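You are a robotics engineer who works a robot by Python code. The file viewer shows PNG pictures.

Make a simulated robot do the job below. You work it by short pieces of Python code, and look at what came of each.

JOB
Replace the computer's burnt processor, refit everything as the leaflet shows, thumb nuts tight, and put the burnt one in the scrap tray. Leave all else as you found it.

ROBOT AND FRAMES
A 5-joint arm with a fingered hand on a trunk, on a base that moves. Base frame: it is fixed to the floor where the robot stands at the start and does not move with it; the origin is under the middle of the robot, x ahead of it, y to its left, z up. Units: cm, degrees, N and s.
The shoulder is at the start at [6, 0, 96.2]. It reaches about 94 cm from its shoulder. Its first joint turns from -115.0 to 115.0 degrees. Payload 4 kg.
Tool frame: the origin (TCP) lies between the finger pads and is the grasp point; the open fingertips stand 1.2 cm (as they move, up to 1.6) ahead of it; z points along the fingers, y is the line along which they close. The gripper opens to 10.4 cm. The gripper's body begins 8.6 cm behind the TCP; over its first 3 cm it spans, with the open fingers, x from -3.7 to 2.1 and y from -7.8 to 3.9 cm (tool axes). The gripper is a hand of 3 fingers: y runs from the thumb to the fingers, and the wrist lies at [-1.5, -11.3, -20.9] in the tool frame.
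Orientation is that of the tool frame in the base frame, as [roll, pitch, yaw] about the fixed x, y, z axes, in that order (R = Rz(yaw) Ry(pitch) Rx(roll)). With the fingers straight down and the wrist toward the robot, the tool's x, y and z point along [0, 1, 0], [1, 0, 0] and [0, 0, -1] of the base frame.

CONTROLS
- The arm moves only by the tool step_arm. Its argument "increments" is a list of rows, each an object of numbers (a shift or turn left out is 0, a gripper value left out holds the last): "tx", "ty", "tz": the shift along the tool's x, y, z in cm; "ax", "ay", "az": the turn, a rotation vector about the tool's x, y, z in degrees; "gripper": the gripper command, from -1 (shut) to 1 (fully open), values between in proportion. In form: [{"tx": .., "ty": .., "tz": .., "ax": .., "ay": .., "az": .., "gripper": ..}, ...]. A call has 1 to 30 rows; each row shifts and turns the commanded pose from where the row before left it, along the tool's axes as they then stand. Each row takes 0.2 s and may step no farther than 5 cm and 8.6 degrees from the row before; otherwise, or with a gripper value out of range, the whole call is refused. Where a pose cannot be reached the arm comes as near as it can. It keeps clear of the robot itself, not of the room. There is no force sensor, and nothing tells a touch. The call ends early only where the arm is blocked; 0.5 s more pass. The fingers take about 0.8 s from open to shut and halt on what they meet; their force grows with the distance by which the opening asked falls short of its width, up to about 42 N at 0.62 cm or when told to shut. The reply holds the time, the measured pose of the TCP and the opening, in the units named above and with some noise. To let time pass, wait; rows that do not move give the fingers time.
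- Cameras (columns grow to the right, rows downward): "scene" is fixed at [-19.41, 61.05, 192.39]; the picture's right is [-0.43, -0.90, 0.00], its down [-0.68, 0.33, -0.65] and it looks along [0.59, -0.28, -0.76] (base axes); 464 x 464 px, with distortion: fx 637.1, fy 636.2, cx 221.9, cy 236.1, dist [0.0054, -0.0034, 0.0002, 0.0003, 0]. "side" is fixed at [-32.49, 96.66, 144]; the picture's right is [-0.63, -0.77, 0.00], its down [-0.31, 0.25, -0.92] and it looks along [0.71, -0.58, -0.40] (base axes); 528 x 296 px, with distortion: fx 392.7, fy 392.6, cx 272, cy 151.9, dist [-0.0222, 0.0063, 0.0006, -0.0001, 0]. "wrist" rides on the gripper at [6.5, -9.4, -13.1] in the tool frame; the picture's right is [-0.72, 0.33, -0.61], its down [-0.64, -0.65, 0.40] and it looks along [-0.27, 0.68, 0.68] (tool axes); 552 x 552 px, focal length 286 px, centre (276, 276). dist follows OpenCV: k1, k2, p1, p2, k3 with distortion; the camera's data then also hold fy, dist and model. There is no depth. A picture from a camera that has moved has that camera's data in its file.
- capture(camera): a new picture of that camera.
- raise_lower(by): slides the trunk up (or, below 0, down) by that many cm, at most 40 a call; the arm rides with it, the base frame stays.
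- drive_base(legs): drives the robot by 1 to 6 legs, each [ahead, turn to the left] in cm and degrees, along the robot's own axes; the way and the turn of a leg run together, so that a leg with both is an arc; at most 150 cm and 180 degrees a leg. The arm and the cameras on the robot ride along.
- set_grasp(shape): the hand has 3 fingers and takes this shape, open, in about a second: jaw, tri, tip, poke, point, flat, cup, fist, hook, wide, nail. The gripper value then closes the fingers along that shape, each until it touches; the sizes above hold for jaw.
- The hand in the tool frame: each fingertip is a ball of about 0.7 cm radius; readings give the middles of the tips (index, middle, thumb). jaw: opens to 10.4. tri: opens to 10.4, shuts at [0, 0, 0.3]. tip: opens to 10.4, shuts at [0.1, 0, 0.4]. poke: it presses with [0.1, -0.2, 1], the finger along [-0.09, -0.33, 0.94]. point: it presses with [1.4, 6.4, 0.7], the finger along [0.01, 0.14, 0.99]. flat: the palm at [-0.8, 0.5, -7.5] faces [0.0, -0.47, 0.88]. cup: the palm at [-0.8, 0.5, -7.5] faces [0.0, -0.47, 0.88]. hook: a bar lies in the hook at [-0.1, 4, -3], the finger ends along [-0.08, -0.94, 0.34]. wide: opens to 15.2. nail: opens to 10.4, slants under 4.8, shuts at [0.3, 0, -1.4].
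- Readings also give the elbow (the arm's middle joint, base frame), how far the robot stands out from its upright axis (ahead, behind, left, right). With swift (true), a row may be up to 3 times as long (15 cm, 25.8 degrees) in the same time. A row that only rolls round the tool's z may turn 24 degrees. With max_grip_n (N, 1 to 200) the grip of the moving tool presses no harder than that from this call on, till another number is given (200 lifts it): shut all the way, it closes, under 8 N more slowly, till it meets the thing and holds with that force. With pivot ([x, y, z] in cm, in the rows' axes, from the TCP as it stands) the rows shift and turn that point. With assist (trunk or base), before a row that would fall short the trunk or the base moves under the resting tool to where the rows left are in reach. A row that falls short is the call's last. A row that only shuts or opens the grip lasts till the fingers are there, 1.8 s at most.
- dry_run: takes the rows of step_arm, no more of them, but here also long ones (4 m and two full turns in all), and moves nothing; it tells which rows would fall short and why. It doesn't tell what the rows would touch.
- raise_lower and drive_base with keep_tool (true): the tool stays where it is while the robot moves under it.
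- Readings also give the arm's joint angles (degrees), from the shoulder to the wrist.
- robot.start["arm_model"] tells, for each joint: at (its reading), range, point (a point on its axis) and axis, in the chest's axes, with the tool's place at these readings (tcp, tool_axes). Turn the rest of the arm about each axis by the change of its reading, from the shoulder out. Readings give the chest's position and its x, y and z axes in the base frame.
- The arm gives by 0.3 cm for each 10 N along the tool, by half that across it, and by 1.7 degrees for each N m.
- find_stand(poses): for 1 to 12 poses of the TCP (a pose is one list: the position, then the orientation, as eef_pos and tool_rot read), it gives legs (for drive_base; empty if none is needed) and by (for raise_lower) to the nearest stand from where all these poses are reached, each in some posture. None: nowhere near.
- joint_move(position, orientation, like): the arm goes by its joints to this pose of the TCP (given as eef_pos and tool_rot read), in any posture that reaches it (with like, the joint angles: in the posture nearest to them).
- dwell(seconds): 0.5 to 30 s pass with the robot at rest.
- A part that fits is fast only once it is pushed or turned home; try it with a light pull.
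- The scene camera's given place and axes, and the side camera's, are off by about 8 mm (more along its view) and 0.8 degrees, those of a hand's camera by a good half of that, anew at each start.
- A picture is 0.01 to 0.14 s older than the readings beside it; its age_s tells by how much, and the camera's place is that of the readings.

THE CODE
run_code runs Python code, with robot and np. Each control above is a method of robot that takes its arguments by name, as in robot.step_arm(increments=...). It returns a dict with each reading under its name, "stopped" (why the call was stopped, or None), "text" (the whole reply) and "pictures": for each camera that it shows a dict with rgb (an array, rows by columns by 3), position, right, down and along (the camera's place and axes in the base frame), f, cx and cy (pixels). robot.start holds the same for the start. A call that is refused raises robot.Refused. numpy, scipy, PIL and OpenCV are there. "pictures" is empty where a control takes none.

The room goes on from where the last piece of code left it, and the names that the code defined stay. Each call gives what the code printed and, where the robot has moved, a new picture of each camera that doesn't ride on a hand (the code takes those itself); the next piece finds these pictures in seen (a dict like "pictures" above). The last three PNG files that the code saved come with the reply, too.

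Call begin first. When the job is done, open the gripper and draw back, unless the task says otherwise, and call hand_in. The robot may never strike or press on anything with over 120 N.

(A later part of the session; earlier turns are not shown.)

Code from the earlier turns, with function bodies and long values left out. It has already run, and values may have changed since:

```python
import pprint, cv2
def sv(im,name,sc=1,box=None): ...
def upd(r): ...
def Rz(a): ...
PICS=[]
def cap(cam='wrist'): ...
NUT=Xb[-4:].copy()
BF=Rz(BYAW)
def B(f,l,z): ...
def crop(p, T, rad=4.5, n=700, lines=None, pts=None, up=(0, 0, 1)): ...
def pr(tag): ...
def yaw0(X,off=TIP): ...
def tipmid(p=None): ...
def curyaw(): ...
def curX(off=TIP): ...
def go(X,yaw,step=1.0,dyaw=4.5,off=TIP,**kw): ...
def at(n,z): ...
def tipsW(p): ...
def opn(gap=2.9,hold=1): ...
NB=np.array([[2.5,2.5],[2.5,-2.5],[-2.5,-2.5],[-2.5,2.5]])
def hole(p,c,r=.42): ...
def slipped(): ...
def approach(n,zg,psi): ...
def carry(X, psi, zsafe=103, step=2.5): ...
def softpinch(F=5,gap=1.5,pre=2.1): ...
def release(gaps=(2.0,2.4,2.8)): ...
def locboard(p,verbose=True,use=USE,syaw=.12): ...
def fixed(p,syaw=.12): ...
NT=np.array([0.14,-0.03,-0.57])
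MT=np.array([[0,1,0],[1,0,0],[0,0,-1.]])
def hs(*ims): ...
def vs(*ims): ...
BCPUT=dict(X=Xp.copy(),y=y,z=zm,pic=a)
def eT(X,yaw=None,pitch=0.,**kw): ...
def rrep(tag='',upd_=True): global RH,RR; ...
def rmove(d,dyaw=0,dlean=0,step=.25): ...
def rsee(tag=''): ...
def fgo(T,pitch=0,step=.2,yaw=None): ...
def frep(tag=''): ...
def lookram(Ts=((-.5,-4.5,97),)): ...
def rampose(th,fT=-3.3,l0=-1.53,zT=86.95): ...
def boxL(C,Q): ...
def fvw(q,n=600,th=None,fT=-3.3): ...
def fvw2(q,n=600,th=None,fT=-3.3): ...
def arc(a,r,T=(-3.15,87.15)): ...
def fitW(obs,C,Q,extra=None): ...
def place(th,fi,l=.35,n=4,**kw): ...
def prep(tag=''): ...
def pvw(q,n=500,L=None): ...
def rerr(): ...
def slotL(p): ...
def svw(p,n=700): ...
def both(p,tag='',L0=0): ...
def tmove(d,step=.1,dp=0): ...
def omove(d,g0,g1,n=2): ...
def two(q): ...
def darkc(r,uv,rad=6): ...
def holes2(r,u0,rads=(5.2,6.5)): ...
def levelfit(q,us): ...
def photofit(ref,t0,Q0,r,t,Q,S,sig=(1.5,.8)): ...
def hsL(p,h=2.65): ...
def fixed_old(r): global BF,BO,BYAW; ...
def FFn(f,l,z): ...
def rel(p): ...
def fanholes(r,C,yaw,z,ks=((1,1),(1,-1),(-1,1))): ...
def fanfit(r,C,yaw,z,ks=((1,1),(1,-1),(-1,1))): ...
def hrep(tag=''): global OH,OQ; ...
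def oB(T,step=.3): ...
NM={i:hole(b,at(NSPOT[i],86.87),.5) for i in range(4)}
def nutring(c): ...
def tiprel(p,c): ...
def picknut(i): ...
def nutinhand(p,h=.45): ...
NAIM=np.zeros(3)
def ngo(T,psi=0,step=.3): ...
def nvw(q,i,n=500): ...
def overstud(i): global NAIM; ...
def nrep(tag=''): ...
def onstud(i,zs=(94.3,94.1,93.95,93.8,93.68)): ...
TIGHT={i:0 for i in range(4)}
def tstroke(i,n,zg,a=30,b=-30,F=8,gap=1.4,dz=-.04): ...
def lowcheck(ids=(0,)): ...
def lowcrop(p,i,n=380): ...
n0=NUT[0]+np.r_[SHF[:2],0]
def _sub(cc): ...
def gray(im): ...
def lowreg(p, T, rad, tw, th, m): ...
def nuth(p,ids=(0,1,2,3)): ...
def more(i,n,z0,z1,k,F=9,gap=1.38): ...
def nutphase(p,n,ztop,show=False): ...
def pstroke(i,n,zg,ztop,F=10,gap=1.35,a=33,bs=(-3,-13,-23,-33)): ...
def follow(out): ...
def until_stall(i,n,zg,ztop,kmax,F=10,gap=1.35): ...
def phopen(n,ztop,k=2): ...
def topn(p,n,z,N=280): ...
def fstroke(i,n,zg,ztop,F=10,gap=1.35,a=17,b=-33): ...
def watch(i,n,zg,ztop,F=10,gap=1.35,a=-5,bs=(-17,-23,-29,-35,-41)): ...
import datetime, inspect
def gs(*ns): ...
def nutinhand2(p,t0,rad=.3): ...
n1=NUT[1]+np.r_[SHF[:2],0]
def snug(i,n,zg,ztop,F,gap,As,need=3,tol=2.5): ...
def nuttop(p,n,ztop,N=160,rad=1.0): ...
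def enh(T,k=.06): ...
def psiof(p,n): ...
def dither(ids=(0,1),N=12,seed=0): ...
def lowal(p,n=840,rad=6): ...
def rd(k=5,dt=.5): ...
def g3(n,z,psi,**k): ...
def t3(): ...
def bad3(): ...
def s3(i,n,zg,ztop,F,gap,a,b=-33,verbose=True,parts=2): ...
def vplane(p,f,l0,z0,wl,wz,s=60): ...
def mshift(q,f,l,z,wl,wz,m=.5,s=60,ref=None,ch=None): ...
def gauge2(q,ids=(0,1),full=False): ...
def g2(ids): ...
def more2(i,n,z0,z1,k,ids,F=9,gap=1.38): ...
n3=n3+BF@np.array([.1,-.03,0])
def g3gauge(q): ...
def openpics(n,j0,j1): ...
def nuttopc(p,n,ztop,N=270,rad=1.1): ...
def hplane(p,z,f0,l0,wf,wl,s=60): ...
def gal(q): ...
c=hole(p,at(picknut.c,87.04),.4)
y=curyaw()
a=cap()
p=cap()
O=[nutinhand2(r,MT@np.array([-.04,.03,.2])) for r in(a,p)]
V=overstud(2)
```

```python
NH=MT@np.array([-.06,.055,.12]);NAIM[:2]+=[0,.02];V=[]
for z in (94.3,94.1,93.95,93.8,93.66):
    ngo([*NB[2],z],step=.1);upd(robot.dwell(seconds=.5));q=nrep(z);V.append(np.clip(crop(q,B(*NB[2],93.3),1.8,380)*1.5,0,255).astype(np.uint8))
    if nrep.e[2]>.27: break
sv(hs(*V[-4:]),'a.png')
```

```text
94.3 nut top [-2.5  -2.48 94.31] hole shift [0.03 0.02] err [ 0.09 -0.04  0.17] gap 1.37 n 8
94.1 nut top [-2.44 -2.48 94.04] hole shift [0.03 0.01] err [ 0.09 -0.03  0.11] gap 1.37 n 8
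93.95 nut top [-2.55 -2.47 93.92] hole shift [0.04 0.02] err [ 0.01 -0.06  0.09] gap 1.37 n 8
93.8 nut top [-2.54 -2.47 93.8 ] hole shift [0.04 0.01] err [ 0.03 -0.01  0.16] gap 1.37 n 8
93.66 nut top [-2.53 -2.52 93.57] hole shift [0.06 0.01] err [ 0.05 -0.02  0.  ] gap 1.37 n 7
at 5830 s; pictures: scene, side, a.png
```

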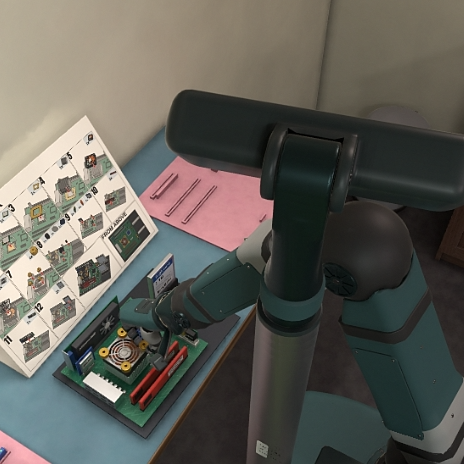

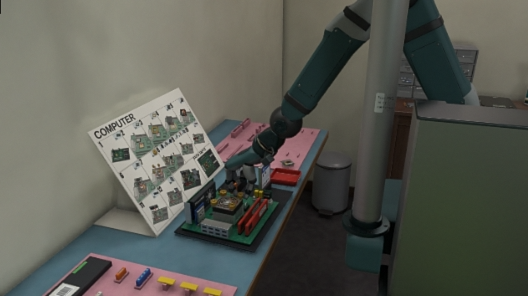

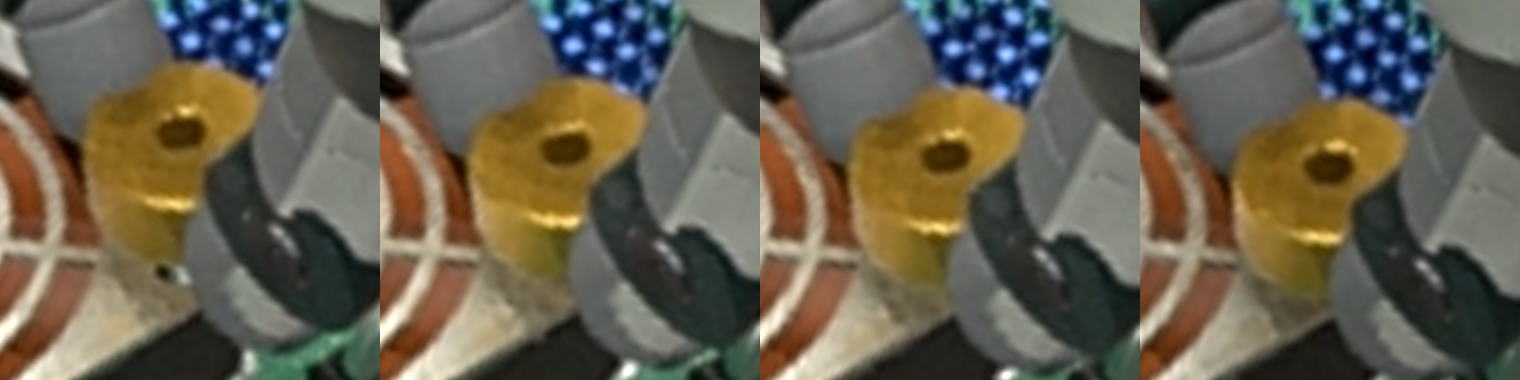

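```python
xs=np.array([locboard(r,False)[0] for r in PICS[-7:]]);SHF=xs.mean(0)[:3];print(SHF)
ngo([*NB[2],93.6],-15,step=.1);pr('turned')
release((1.9,2.3,2.7));a=cap();print(hole(fixed(a),B(*NB[2],93.55),.36)-B(*NB[2],93.55));a=fixed(a)
im=g2((0,1,2,3));sv(hs(crop(a,B(*NB[2],93.3),2.2,im.shape[0]),im),'a.png')
```

```text
[0.01 0.   0.12]
turned 1.75 1.33 [0.1, 1.34, 0.25] [-0.1, -1.39, 0.23] 5831.0
[ 0.05 -0.01  0.  ]
gauge2 (0, 1, 2, 3) [-0.04 -0.05  0.19  0.01]
at 5839 s; pictures: scene, side, a.png
```

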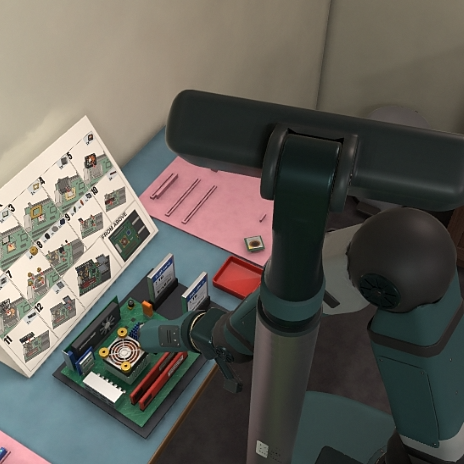

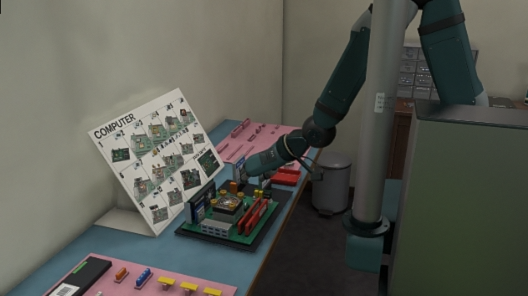

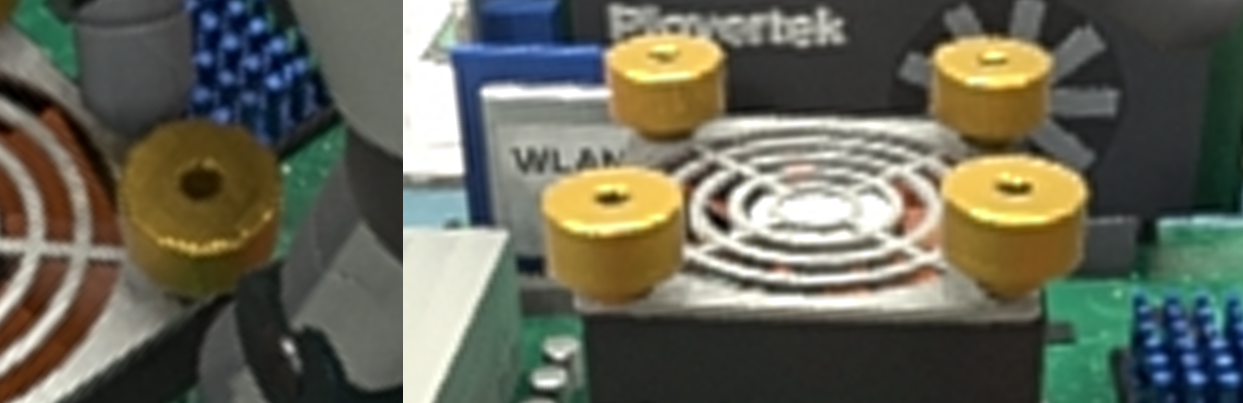

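```python
n2=NUT[2]+np.r_[SHF[:2]*.7,0]+BF@np.array([.03,0,0]);TIGHT[2]=15
go(B(-2.5,-5,100),yaw0(NUT[2]),step=1.5);approach(n2,93.3,20)
for k in range(3): p=tstroke(2,n2,93.28,20,-20,F=6,gap=1.45,dz=-.1)
for k in range(4): p=tstroke(2,n2,93.25,30,-30,F=8,gap=1.45,dz=-.08)
im=g2((0,1,2,3));sv(hs(crop(p,n2,2.2,im.shape[0]),im),'a.png')
```

```text
55 gap 1.43 1.39 dx 0.13 -0.05 e [-0.01  0.01  0.19]
95 gap 1.4 1.56 dx 0.02 0.04 e [0.06 0.08 0.16]
135 gap 1.32 1.5 dx 0.06 -0.09 e [ 0.1   0.04 -0.  ]
195 gap 1.18 1.32 dx 0.07 0.07 e [0.03 0.08 0.16]
255 gap 1.23 1.32 dx -0.11 -0.04 e [ 0.02 -0.01  0.07]
315 gap 1.34 1.31 dx 0.13 -0.02 e [0.02 0.04 0.07]
375 gap 1.37 1.44 dx 0.05 -0.11 e [ 0.03  0.06 -0.02]
gauge2 (0, 1, 2, 3) [-0.03 -0.05  0.14  0.02]
at 5911 s; pictures: scene, side, a.png
```

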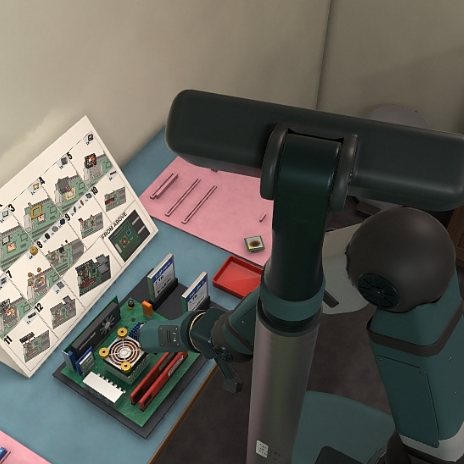

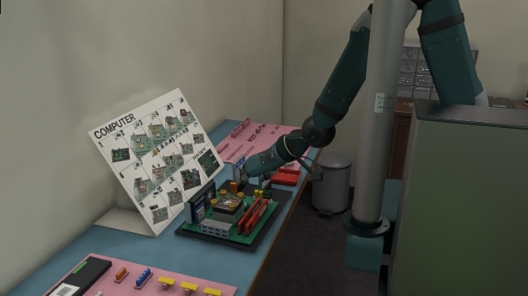

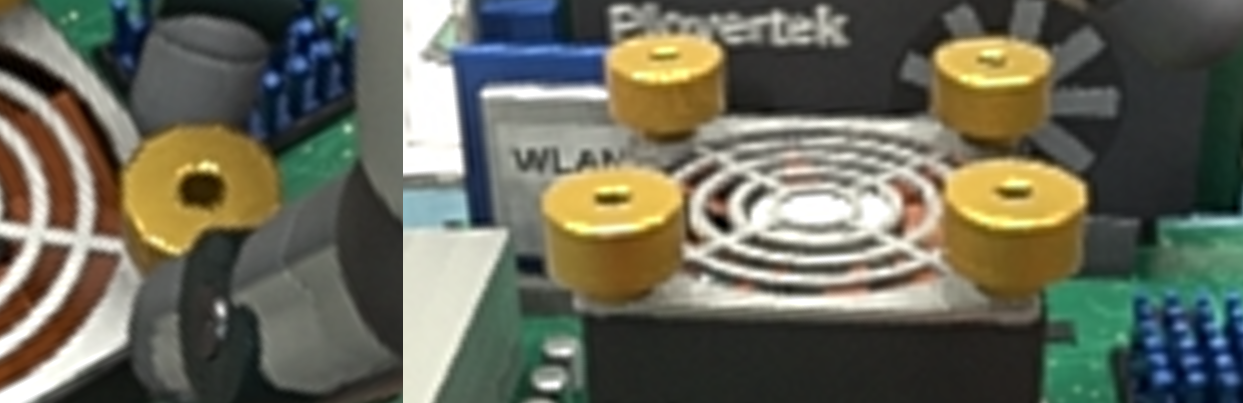

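```python
n2=n2+BF@np.array([.02,.03,0])
sv(more2(2,n2,93.2,93.1,12,(0,1,2,3)),'a.png')
```

```text
441 gap 1.3 1.32 dx 0.06 0.02 e [0.   0.04 0.18]
507 gap 1.3 1.35 dx -0.18 -0.21 e [ 0.04 -0.03  0.04]
573 gap 1.71 1.46 dx -0.01 -0.1 e [-0.01  0.05  0.01]
639 gap 1.25 1.3 dx 0.0 -0.03 e [0.07 0.04 0.1 ]
705 gap 1.27 1.36 dx 0.01 0.22 e [ 0.09  0.02 -0.03]
771 gap 1.29 1.33 dx -0.11 0.15 e [0.   0.02 0.09]
837 gap 1.37 1.26 dx -0.04 0.06 e [-0.01 -0.05  0.01]
903 gap 1.26 1.32 dx -0.16 0.03 e [0.07 0.03 0.23]
969 gap 1.45 1.55 dx -0.1 0.0 e [-0.01 -0.06  0.03]
1035 gap 1.31 1.31 dx -0.13 0.08 e [ 0.08 -0.01  0.06]
1101 gap 1.48 1.23 dx 0.1 -0.12 e [-0.07 -0.05  0.01]
1167 gap 1.46 1.46 dx -0.13 -0.13 e [-0.05 -0.08  0.1 ]
gauge2 (0, 1, 2, 3) [-0.04 -0.04  0.04  0.  ]
at 6038 s; pictures: scene, side, a.png
```

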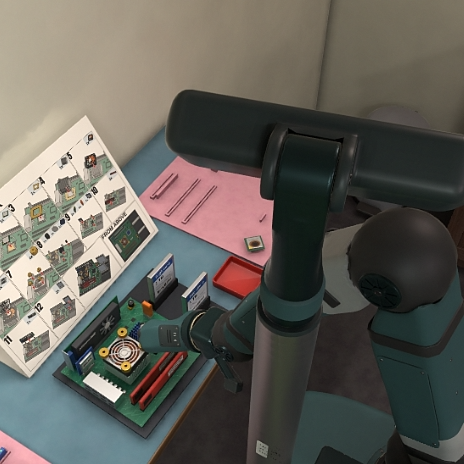

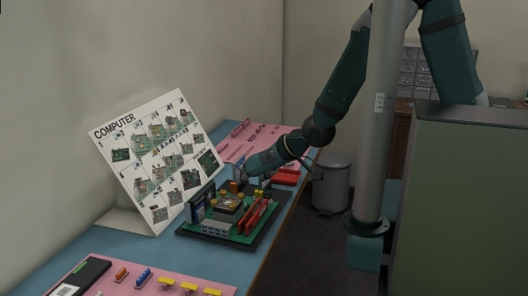

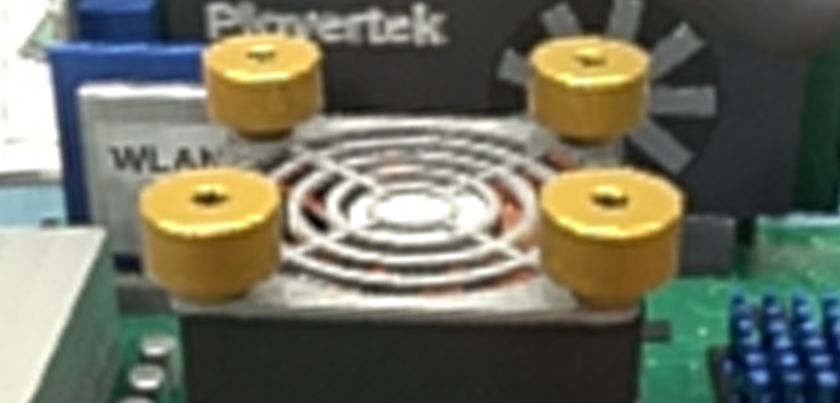

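```python
sv(more2(2,n2,93.08,93.0,13,(0,1,2,3)),'a.png')
```

```text
1233 gap 1.36 1.49 dx 0.02 0.06 e [-0.01 -0.1   0.12]
1299 gap 1.4 1.29 dx -0.1 -0.11 e [-0.01 -0.07  0.12]
1365 gap 1.5 1.44 dx -0.02 -0.13 e [ 0.06 -0.03  0.12]
1431 gap 1.2 1.41 dx -0.06 0.0 e [0.04 0.01 0.08]
1497 gap 1.34 1.18 dx 0.07 -0.04 e [ 0.05 -0.07  0.1 ]
1563 gap 1.3 1.25 dx 0.09 0.16 e [0.05 0.07 0.16]
1629 gap 1.5 0.8 dx -0.03 0.06 e [-0.   -0.    0.03]
1695 gap 1.38 1.24 dx 0.01 -0.08 e [0.03 0.03 0.06]
1761 gap 1.52 1.07 dx -0.06 0.17 e [ 0.06 -0.02 -0.01]
1827 gap 1.11 1.15 dx 0.04 0.07 e [-0.19 -0.16 -0.03]
1893 gap 1.32 0.83 dx 0.15 0.11 e [-0.04 -0.06  0.01]
1959 gap 1.05 1.12 dx 0.03 0.22 e [-0.01  0.01  0.1 ]
2025 gap 1.04 1.06 dx 0.06 0.13 e [ 0.   -0.01 -0.02]
gauge2 (0, 1, 2, 3) [-0.04 -0.04 -0.01  0.02]
at 6183 s; pictures: scene, side, a.png
```

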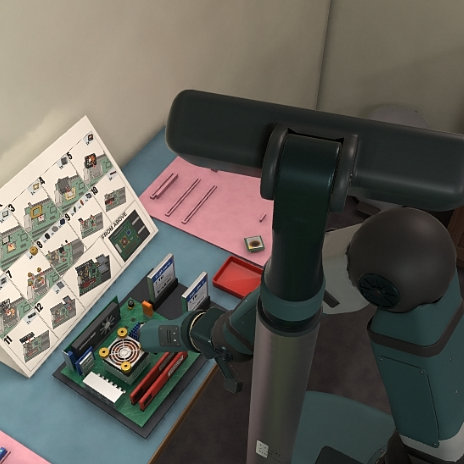

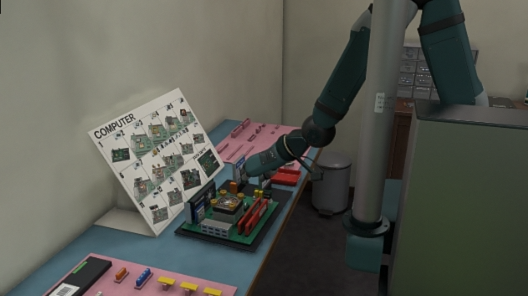

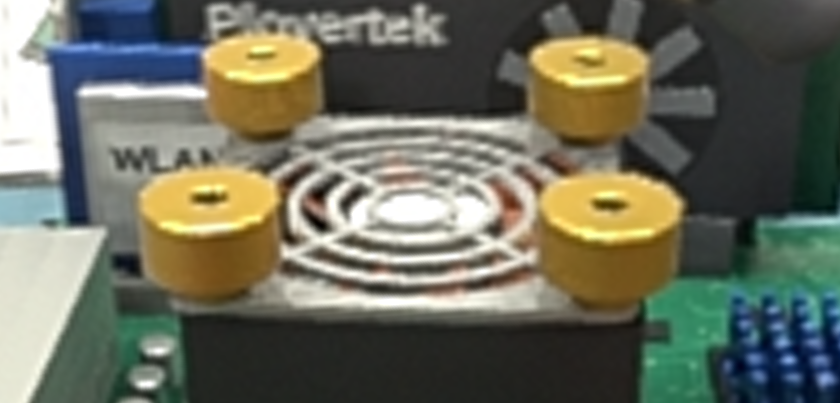

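```python
go(B(-2.5,-5,100),yaw0(NUT[2]),step=1.5);approach(n2,92.98,17)
try: ok,p=snug(2,n2,92.98,93.42,14,1.3,(15,10,15,5,15,10,15,5,15,10),need=4,tol=2)
except RuntimeError as e: print(e)
p=PICS[-1];print(locboard(p,False));im=g2((0,1,2,3));sv(hs(crop(p,n2,1.8,im.shape[0]),im),'a.png')
```

```text
2073 b -33 phase 15.7 0.011 gap0 1.01 dx0 0.08 [(0.17, 1.12), (0.08, 0.74)]
2116 b -33 phase 10.2 0.007 gap0 0.91 dx0 0.1 [(0.01, 1.04), (0.03, 1.13)]
2164 b -33 phase 29.2 0.008 gap0 0.88 dx0 0.08 [(0.35, 0.86), (0.21, 1.06)]
2202 b -33 phase 11.9 0.01 gap0 0.9 dx0 0.07 [(0.1, 0.76), (0.11, 1.04)]
2250 b -33 phase 18.2 0.015 gap0 0.89 dx0 -0.11 [(-0.17, 1.04), (0.05, 1.14)]
2293 b -33 phase 16.0 0.014 gap0 1.13 dx0 0.19 [(0.33, 1.02), (0.11, 1.07)]
2341 b -33 phase 19.4 0.015 gap0 1.22 dx0 0.09 [(0.03, 1.15), (0.05, 1.1)]
2379 b -33 phase 23.8 0.012 gap0 1.0 dx0 0.07 [(0.19, 1.0), (0.16, 1.03)]
2427 b -33 phase 2.3 0.007 gap0 1.35 dx0 0.02 [(0.38, 1.16), (0.14, 1.15)]
2470 b -33 phase 28.7 0.008 gap0 1.18 dx0 -0.07 [(0.15, 1.19), (0.24, 1.22)]
(array([ 0.03,  0.02,  0.17, -0.01]), 8)
gauge2 (0, 1, 2, 3) [-0.04 -0.04 -0.03  0.02]
at 6292 s; pictures: scene, side, a.png
```

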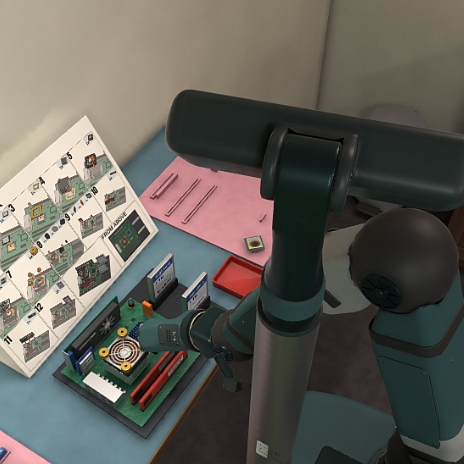

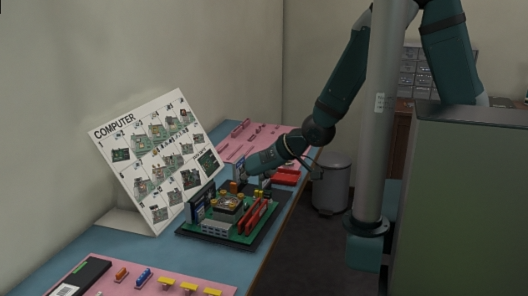

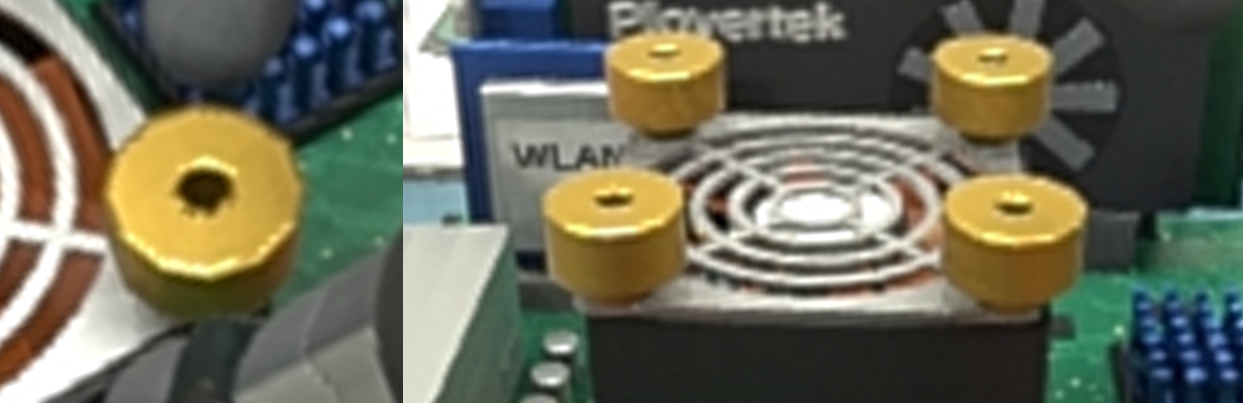

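```python
def dg(N=8,seed=2):
    lowcheck((0,));dither((0,),N,seed);o=np.array([gauge2(fixed(r),(0,1,2,3)) for r in dither.ps]);print('GAUGE',np.round(o.mean(0)*10,2).tolist(),'mm; se',np.round(o.std(0)*10/np.sqrt(N),2).tolist());return o.mean(0)
def round_(i,n,zg,ztop,F,gap,As,need=4):
    go(B(-2.5,-5,100),yaw0(NUT[2]),step=1.5);approach(n,zg,As[0])
    try: snug(i,n,zg,ztop,F,gap,As,need=need,tol=2)
    except RuntimeError as e: print(e)
    print('board',locboard(cap(),False))
round_(2,n2,92.98,93.42,16,1.3,(15,10,15,5,15,10,15,5));dg();
```

```text
2518 b -33 phase 14.5 0.015 gap0 1.18 dx0 0.13 [(0.1, 1.06), (0.23, 1.14)]
2561 b -33 phase 7.2 0.002 gap0 1.09 dx0 0.15 [(0.44, 1.3), (-0.13, 1.01)]
2609 b -33 phase 27.2 0.008 gap0 1.2 dx0 -0.04 [(0.16, 1.23), (-0.21, 1.21)]
2647 b -33 phase 18.4 0.015 gap0 1.33 dx0 0.13 [(0.42, 1.12), (0.49, 1.22)]
2695 b -33 phase 19.4 0.019 gap0 1.09 dx0 0.14 [(0.07, 1.01), (0.09, 1.1)]
2738 b -33 phase 19.1 0.017 gap0 0.91 dx0 0.01 [(0.06, 1.1), (0.15, 0.95)]
2786 b -33 phase 19.8 0.018 gap0 1.0 dx0 0.07 [(0.11, 0.78), (0.08, 0.84)]
2824 b -33 phase 19.6 0.015 gap0 1.39 dx0 0.06 [(0.36, 1.33), (0.27, 1.13)]
stalled
board (array([-0.02,  0.04,  0.11,  0.03]), 8)
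gauge mean [0.826] se [0.006]
GAUGE [-0.3199999928474426, -0.33000001311302185, -0.3799999952316284, 0.15000000596046448] mm; se [0.05, 0.02, 0.03, 0.07]
at 6385 s; pictures: scene, side
```

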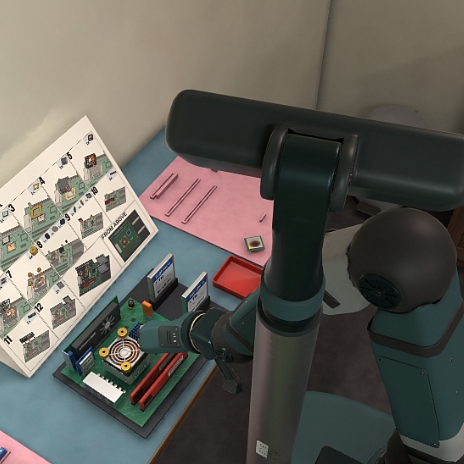

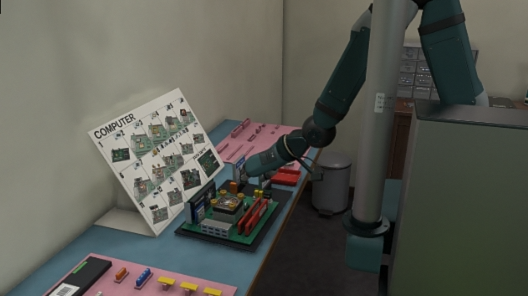

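```python
round_(3,n3,93.0,93.48,16,1.3,(15,10,15,5,15,10,15,5));dg();sv(lowal(dither.ps[-1]),'a.png')
```

```text
3232 b -33 phase 12.0 0.009 gap0 1.24 dx0 -0.05 [(0.16, 1.12), (-0.19, 1.17)]
3275 b -33 phase 14.1 0.015 gap0 1.09 dx0 0.11 [(-0.18, 1.36), (0.07, 1.24)]
3323 b -33 phase 14.4 0.011 gap0 1.32 dx0 0.16 [(-0.16, 1.02), (0.02, 1.02)]
3361 b -33 phase 1.3 0.016 gap0 1.16 dx0 -0.08 [(0.28, 1.03), (0.07, 1.31)]
3409 b -33 phase 11.7 0.017 gap0 1.25 dx0 0.03 [(0.16, 1.0), (0.05, 1.02)]
3452 b -33 phase 12.4 0.011 gap0 1.09 dx0 -0.03 [(0.48, 1.07), (0.0, 0.9)]
3500 b -33 phase 13.4 0.011 gap0 1.0 dx0 0.23 [(0.11, 0.93), (-0.24, 0.53)]
3538 b -33 phase 12.8 0.01 gap0 1.19 dx0 0.03 [(0.17, 1.11), (0.23, 1.2)]
board (array([ 0.07, -0.04,  0.06,  0.06]), 7)
gauge mean [0.822] se [0.006]
GAUGE [-0.33000001311302185, -0.33000001311302185, -0.4000000059604645, -0.05000000074505806] mm; se [0.06, 0.03, 0.03, 0.07]
at 6480 s; pictures: scene, side, a.png
```

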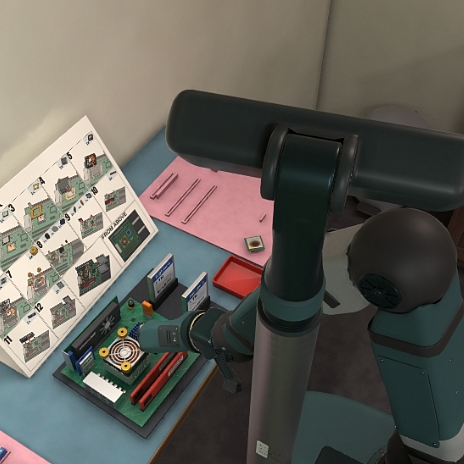

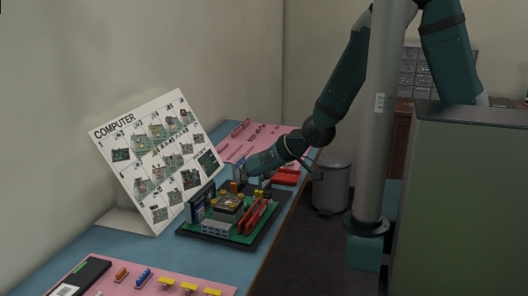

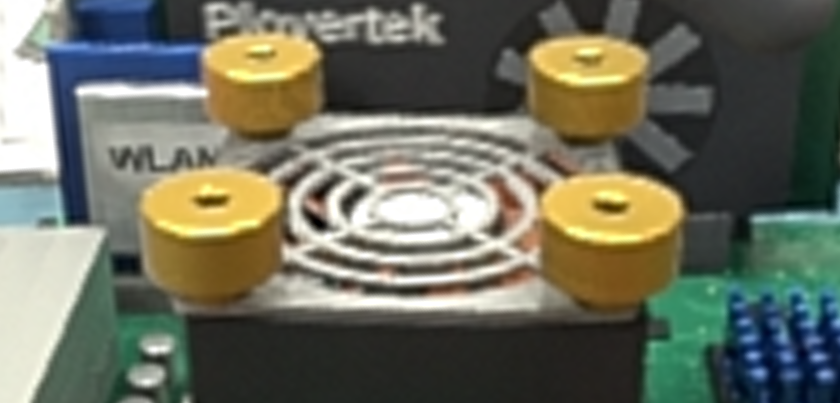

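```python
round_(2,n2,92.98,93.42,17,1.3,(15,10,15,5,15,10),need=4)
round_(0,n0,93.0,93.47,14,1.3,(10,0,12,5),need=3)
```

```text
2872 b -33 phase 24.2 0.011 gap0 1.22 dx0 0.14 [(0.1, 1.07), (0.1, 1.07)]
2915 b -33 phase 18.2 0.013 gap0 1.15 dx0 -0.1 [(0.43, 1.08), (-0.07, 1.05)]
2963 b -33 phase 15.1 0.014 gap0 1.29 dx0 -0.05 [(0.2, 1.22), (-0.23, 1.18)]
3001 b -33 phase 12.3 0.01 gap0 0.9 dx0 -0.03 [(0.3, 1.05), (-0.12, 1.12)]
3049 b -33 phase 6.5 0.005 gap0 1.09 dx0 0.26 [(0.17, 1.14), (0.29, 1.2)]
3092 b -33 phase 5.8 0.005 gap0 1.07 dx0 -0.01 [(0.09, 0.91), (0.2, 1.05)]
board (array([ 0.01, -0.01,  0.1 ,  0.05]), 8)
3046 b -33 phase 1.7 0.011 gap0 1.25 dx0 0.02 [(0.07, 1.13), (0.19, 1.24)]
3079 b -33 phase 0.2 0.012 gap0 1.52 dx0 0.08 [(0.03, 1.36), (0.07, 0.87)]
3124 b -33 phase 1.4 0.01 gap0 1.02 dx0 0.19 [(0.12, 1.02), (0.1, 0.62)]
3162 b -33 phase 1.7 0.016 gap0 1.22 dx0 -0.03 [(0.22, 1.1), (0.07, 0.8)]
stalled
board (array([ 0.02, -0.01,  0.09,  0.04]), 9)
at 6583 s; pictures: scene, side
```

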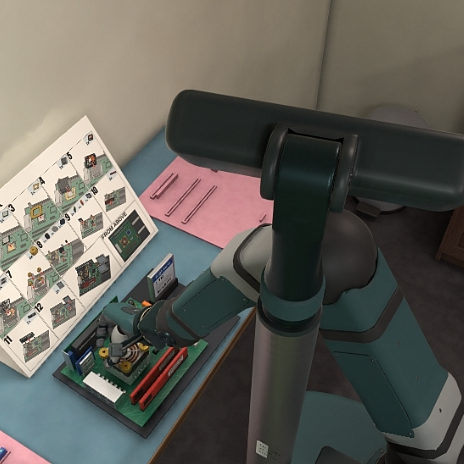

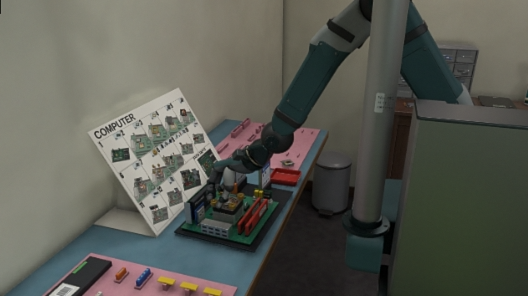

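```python
go(at(curX(),95.7),curyaw(),step=.6)
round_(3,n3,93.0,93.48,15,1.3,(15,10,15,5),need=3)
go(at(curX(),95.7),curyaw(),step=.6)
round_(1,n1,93.0,93.45,14,1.3,(10,0,12,5),need=3)
dg();sv(lowal(dither.ps[-1]),'a.png')
```

```text
3586 b -33 phase 10.4 0.012 gap0 1.39 dx0 0.05 [(-0.04, 1.06), (0.0, 1.19)]
3629 b -33 phase 2.4 0.008 gap0 1.24 dx0 0.15 [(0.32, 1.28), (0.02, 0.97)]
3677 b -33 phase 3.3 0.016 gap0 1.17 dx0 0.02 [(0.46, 1.17), (-0.32, 0.83)]
3715 b -33 phase 0.6 0.01 gap0 1.2 dx0 0.16 [(0.38, 1.13), (-0.08, 1.03)]
board (array([ 0.11, -0.03,  0.09,  0.03]), 7)
3433 b -33 phase 1.0 0.015 gap0 1.01 dx0 0.25 [(0.08, 0.99), (0.26, 1.05)]
3466 b -33 phase 1.8 0.009 gap0 1.21 dx0 0.27 [(0.17, 1.14), (0.06, 0.96)]
3511 b -33 phase 0.9 0.012 gap0 1.24 dx0 0.08 [(0.4, 1.17), (-0.06, 1.14)]
3549 b -33 phase 29.9 0.016 gap0 1.25 dx0 0.07 [(0.35, 1.29), (-0.14, 1.21)]
stalled
board (array([ 0.01, -0.05,  0.12,  0.05]), 7)
gauge mean [0.838] se [0.004]
GAUGE [-0.4300000071525574, -0.36000001430511475, -0.5099999904632568, -0.18000000715255737] mm; se [0.05, 0.02, 0.04, 0.06]
at 6676 s; pictures: scene, side, a.png
```

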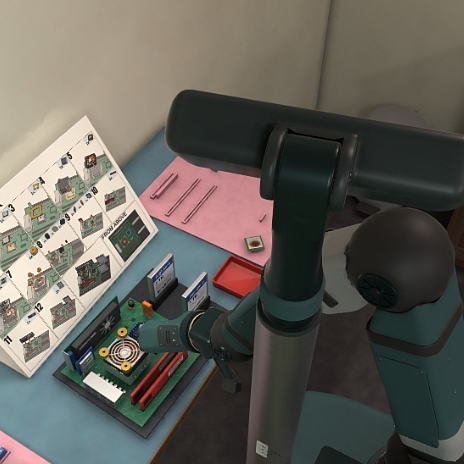

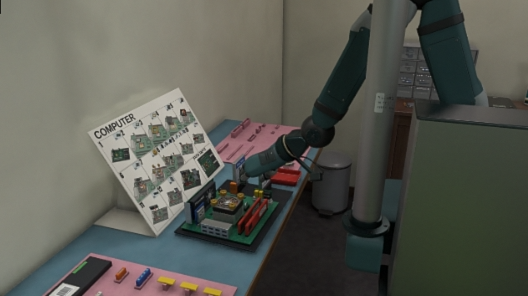

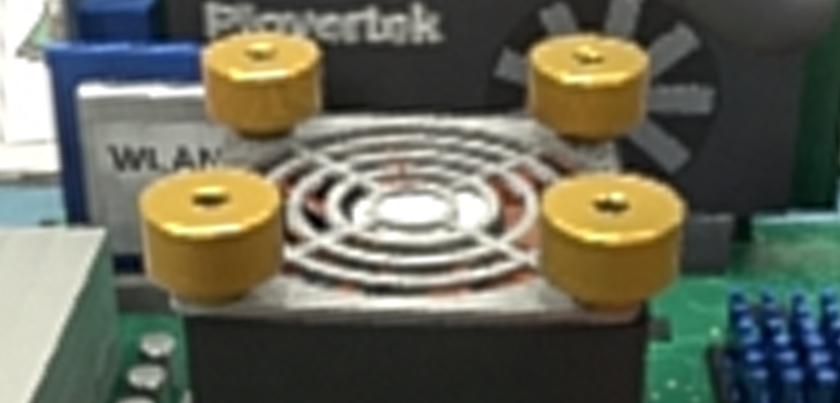

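```python
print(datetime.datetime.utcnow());print(BCPUT)
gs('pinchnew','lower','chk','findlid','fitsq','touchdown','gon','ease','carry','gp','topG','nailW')
go(B(-2.5,-5,100.5),yaw0(NUT[2]),step=1.5)
XB=np.array(BCPUT[0],float);carry(at(XB,94),0,zsafe=101);upd(robot.dwell(seconds=.5));a=cap()
sv(hs(cv2.resize(a['rgb'],(700,700)),crop(a,at(XB,86.3),4.5,700)),'a.png')
```

```text
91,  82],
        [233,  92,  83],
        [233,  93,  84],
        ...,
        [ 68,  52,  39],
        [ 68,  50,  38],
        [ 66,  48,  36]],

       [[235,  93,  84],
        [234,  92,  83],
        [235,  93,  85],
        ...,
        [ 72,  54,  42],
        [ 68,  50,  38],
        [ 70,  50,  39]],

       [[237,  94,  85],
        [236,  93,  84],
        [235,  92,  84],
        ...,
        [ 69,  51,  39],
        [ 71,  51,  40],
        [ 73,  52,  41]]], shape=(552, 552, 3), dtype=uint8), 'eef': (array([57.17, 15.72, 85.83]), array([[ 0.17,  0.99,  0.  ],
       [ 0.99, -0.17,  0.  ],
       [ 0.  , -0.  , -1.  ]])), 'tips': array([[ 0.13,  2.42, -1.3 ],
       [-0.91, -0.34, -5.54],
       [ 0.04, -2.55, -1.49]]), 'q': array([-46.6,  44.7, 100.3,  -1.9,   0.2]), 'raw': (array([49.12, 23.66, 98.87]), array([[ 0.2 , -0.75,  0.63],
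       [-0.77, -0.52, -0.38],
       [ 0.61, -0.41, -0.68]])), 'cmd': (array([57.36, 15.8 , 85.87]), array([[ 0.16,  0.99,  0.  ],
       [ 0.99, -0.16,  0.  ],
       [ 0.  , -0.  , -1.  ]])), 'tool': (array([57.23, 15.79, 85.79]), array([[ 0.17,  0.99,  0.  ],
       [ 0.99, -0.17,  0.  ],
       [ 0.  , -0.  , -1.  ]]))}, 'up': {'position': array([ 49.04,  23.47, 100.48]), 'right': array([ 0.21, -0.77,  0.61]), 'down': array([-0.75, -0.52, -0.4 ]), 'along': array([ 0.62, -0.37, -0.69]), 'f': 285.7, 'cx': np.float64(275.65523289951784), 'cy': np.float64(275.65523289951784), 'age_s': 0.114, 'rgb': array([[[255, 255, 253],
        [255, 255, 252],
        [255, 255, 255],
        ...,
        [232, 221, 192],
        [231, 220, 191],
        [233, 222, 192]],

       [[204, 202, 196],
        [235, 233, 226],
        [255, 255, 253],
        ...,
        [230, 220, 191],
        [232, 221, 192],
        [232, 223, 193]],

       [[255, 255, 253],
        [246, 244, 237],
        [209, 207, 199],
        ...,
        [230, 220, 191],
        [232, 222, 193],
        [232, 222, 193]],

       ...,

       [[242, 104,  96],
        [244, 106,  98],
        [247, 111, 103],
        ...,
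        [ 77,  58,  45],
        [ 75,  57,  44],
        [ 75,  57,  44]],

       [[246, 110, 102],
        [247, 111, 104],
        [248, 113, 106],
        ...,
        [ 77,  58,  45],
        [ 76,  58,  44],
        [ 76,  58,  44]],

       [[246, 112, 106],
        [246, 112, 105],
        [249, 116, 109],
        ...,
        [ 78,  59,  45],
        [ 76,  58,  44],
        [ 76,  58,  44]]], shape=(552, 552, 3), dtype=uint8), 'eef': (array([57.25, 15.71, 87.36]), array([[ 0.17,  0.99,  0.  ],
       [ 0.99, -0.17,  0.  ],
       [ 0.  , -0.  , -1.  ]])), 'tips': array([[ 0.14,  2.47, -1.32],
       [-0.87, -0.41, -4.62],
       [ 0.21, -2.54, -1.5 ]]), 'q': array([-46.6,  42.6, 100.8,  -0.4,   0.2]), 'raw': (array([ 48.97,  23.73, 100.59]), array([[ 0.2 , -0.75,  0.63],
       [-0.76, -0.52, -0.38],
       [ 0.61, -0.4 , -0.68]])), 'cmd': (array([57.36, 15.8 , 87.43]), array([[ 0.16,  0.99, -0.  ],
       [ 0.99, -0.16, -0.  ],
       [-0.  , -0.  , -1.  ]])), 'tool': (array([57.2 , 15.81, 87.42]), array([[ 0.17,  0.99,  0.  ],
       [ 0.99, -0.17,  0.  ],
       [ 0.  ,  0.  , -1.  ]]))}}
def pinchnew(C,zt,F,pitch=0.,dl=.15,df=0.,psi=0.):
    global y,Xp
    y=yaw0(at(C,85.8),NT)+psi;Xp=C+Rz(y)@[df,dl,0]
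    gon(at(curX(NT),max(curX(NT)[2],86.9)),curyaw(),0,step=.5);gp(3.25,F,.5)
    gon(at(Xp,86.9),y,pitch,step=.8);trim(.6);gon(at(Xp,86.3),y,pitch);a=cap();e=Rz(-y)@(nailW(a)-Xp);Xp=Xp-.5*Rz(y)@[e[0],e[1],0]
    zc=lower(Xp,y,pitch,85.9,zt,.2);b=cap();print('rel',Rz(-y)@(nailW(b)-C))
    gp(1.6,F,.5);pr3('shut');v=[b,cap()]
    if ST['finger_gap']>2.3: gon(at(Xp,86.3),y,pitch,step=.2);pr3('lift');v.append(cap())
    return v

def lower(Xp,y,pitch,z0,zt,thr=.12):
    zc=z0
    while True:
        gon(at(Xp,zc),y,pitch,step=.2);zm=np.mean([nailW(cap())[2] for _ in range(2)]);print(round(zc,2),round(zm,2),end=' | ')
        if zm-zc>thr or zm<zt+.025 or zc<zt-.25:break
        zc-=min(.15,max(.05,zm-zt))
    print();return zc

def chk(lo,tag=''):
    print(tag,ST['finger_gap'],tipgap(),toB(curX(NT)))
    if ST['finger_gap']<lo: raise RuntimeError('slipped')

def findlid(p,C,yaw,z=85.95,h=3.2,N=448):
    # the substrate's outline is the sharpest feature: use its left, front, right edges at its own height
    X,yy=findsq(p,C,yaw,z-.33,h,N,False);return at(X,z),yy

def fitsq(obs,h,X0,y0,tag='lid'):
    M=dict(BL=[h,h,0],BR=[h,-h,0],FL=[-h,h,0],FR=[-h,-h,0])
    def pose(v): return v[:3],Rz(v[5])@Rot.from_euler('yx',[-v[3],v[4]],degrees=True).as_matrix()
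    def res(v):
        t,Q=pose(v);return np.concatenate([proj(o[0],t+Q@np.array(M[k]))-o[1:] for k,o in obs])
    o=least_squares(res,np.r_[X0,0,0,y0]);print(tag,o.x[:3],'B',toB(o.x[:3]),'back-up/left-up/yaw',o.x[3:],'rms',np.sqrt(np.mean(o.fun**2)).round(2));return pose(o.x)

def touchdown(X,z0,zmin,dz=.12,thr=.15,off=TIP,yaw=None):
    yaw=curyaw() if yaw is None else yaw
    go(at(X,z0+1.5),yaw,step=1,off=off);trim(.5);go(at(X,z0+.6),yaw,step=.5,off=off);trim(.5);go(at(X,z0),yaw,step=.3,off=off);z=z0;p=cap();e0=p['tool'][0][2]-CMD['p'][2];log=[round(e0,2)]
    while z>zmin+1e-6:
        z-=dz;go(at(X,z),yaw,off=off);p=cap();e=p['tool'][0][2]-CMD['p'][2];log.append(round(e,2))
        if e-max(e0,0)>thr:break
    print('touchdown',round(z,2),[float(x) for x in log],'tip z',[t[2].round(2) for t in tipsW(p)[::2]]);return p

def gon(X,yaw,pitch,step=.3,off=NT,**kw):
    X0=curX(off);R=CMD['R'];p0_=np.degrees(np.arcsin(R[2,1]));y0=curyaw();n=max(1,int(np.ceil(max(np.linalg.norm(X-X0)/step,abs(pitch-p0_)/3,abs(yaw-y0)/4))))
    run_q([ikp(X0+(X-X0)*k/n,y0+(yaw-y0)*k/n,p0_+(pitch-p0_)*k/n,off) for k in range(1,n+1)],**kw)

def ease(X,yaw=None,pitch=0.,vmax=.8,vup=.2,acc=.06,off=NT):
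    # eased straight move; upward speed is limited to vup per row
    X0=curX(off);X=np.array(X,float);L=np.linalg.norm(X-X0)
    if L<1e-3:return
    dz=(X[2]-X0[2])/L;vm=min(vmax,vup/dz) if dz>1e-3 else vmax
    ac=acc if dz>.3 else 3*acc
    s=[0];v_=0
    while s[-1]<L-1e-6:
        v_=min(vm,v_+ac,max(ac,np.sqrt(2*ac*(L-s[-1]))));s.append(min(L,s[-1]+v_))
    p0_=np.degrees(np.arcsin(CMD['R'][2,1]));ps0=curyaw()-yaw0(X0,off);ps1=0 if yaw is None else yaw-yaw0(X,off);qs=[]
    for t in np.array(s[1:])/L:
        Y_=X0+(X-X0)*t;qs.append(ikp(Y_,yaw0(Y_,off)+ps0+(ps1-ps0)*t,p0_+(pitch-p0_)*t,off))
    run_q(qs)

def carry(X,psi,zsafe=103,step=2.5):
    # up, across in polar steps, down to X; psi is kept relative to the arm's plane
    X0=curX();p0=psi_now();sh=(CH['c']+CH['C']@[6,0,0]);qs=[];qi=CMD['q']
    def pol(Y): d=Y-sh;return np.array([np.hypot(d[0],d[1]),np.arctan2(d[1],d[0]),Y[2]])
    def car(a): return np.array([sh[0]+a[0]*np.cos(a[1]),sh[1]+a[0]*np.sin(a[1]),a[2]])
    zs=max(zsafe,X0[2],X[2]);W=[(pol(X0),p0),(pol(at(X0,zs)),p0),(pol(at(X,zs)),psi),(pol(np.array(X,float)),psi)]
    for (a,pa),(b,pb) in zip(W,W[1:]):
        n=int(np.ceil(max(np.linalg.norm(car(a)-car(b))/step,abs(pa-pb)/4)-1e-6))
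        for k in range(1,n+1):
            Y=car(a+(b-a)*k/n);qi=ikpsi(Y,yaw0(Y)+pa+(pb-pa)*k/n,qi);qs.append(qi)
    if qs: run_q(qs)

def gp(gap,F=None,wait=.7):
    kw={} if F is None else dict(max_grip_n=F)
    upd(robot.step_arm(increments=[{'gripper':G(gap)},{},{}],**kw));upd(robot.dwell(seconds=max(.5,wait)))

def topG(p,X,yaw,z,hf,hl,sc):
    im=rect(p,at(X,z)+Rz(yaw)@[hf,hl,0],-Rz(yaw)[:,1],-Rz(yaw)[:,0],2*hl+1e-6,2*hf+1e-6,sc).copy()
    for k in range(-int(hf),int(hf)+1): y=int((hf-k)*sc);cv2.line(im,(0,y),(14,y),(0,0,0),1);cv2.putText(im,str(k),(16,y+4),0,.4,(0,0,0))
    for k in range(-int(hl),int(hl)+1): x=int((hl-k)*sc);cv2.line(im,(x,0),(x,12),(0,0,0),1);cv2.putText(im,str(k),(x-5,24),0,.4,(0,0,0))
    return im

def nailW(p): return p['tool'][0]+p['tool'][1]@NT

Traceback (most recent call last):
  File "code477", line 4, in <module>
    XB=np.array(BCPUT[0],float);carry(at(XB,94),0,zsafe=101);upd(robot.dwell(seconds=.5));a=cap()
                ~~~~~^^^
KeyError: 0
at 6679 s; pictures: scene, side
```

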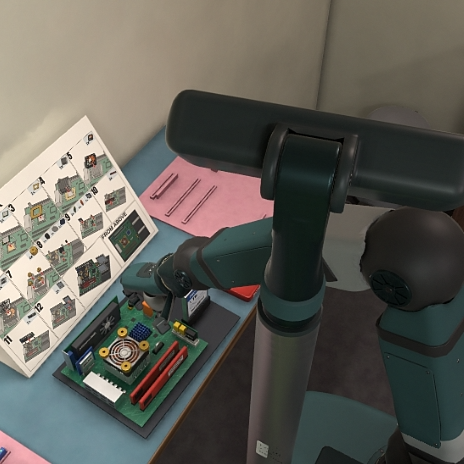

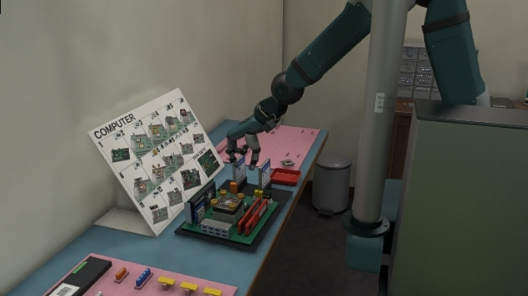

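```python
print(list(BCPUT.keys()),BCPUT['X'],BCPUT['y'],BCPUT.get('z'),NT)
XB=np.array(BCPUT['X'],float);carry(at(XB,95),0,zsafe=101);upd(robot.dwell(seconds=.5));a=cap()
X2=at(XB,95)+Rz(curyaw())@[2,-5,0];go(X2,yaw0(X2),step=1.2);upd(robot.dwell(seconds=.5));b=cap();BA,BB=a,b
sv(vs(hs(cv2.resize(a['rgb'],(600,600)),crop(a,at(XB,86.3),4.5,600)),hs(cv2.resize(b['rgb'],(600,600)),crop(b,at(XB,86.3),4.5,600))),'a.png')
```

```text
['X', 'y', 'z', 'pic', 'open', 'up'] [57.35 15.94 86.3 ] -9.480271389883047 86.46785638253984 [ 0.14 -0.03 -0.57]
at 6685 s; pictures: scene, side, a.png
```

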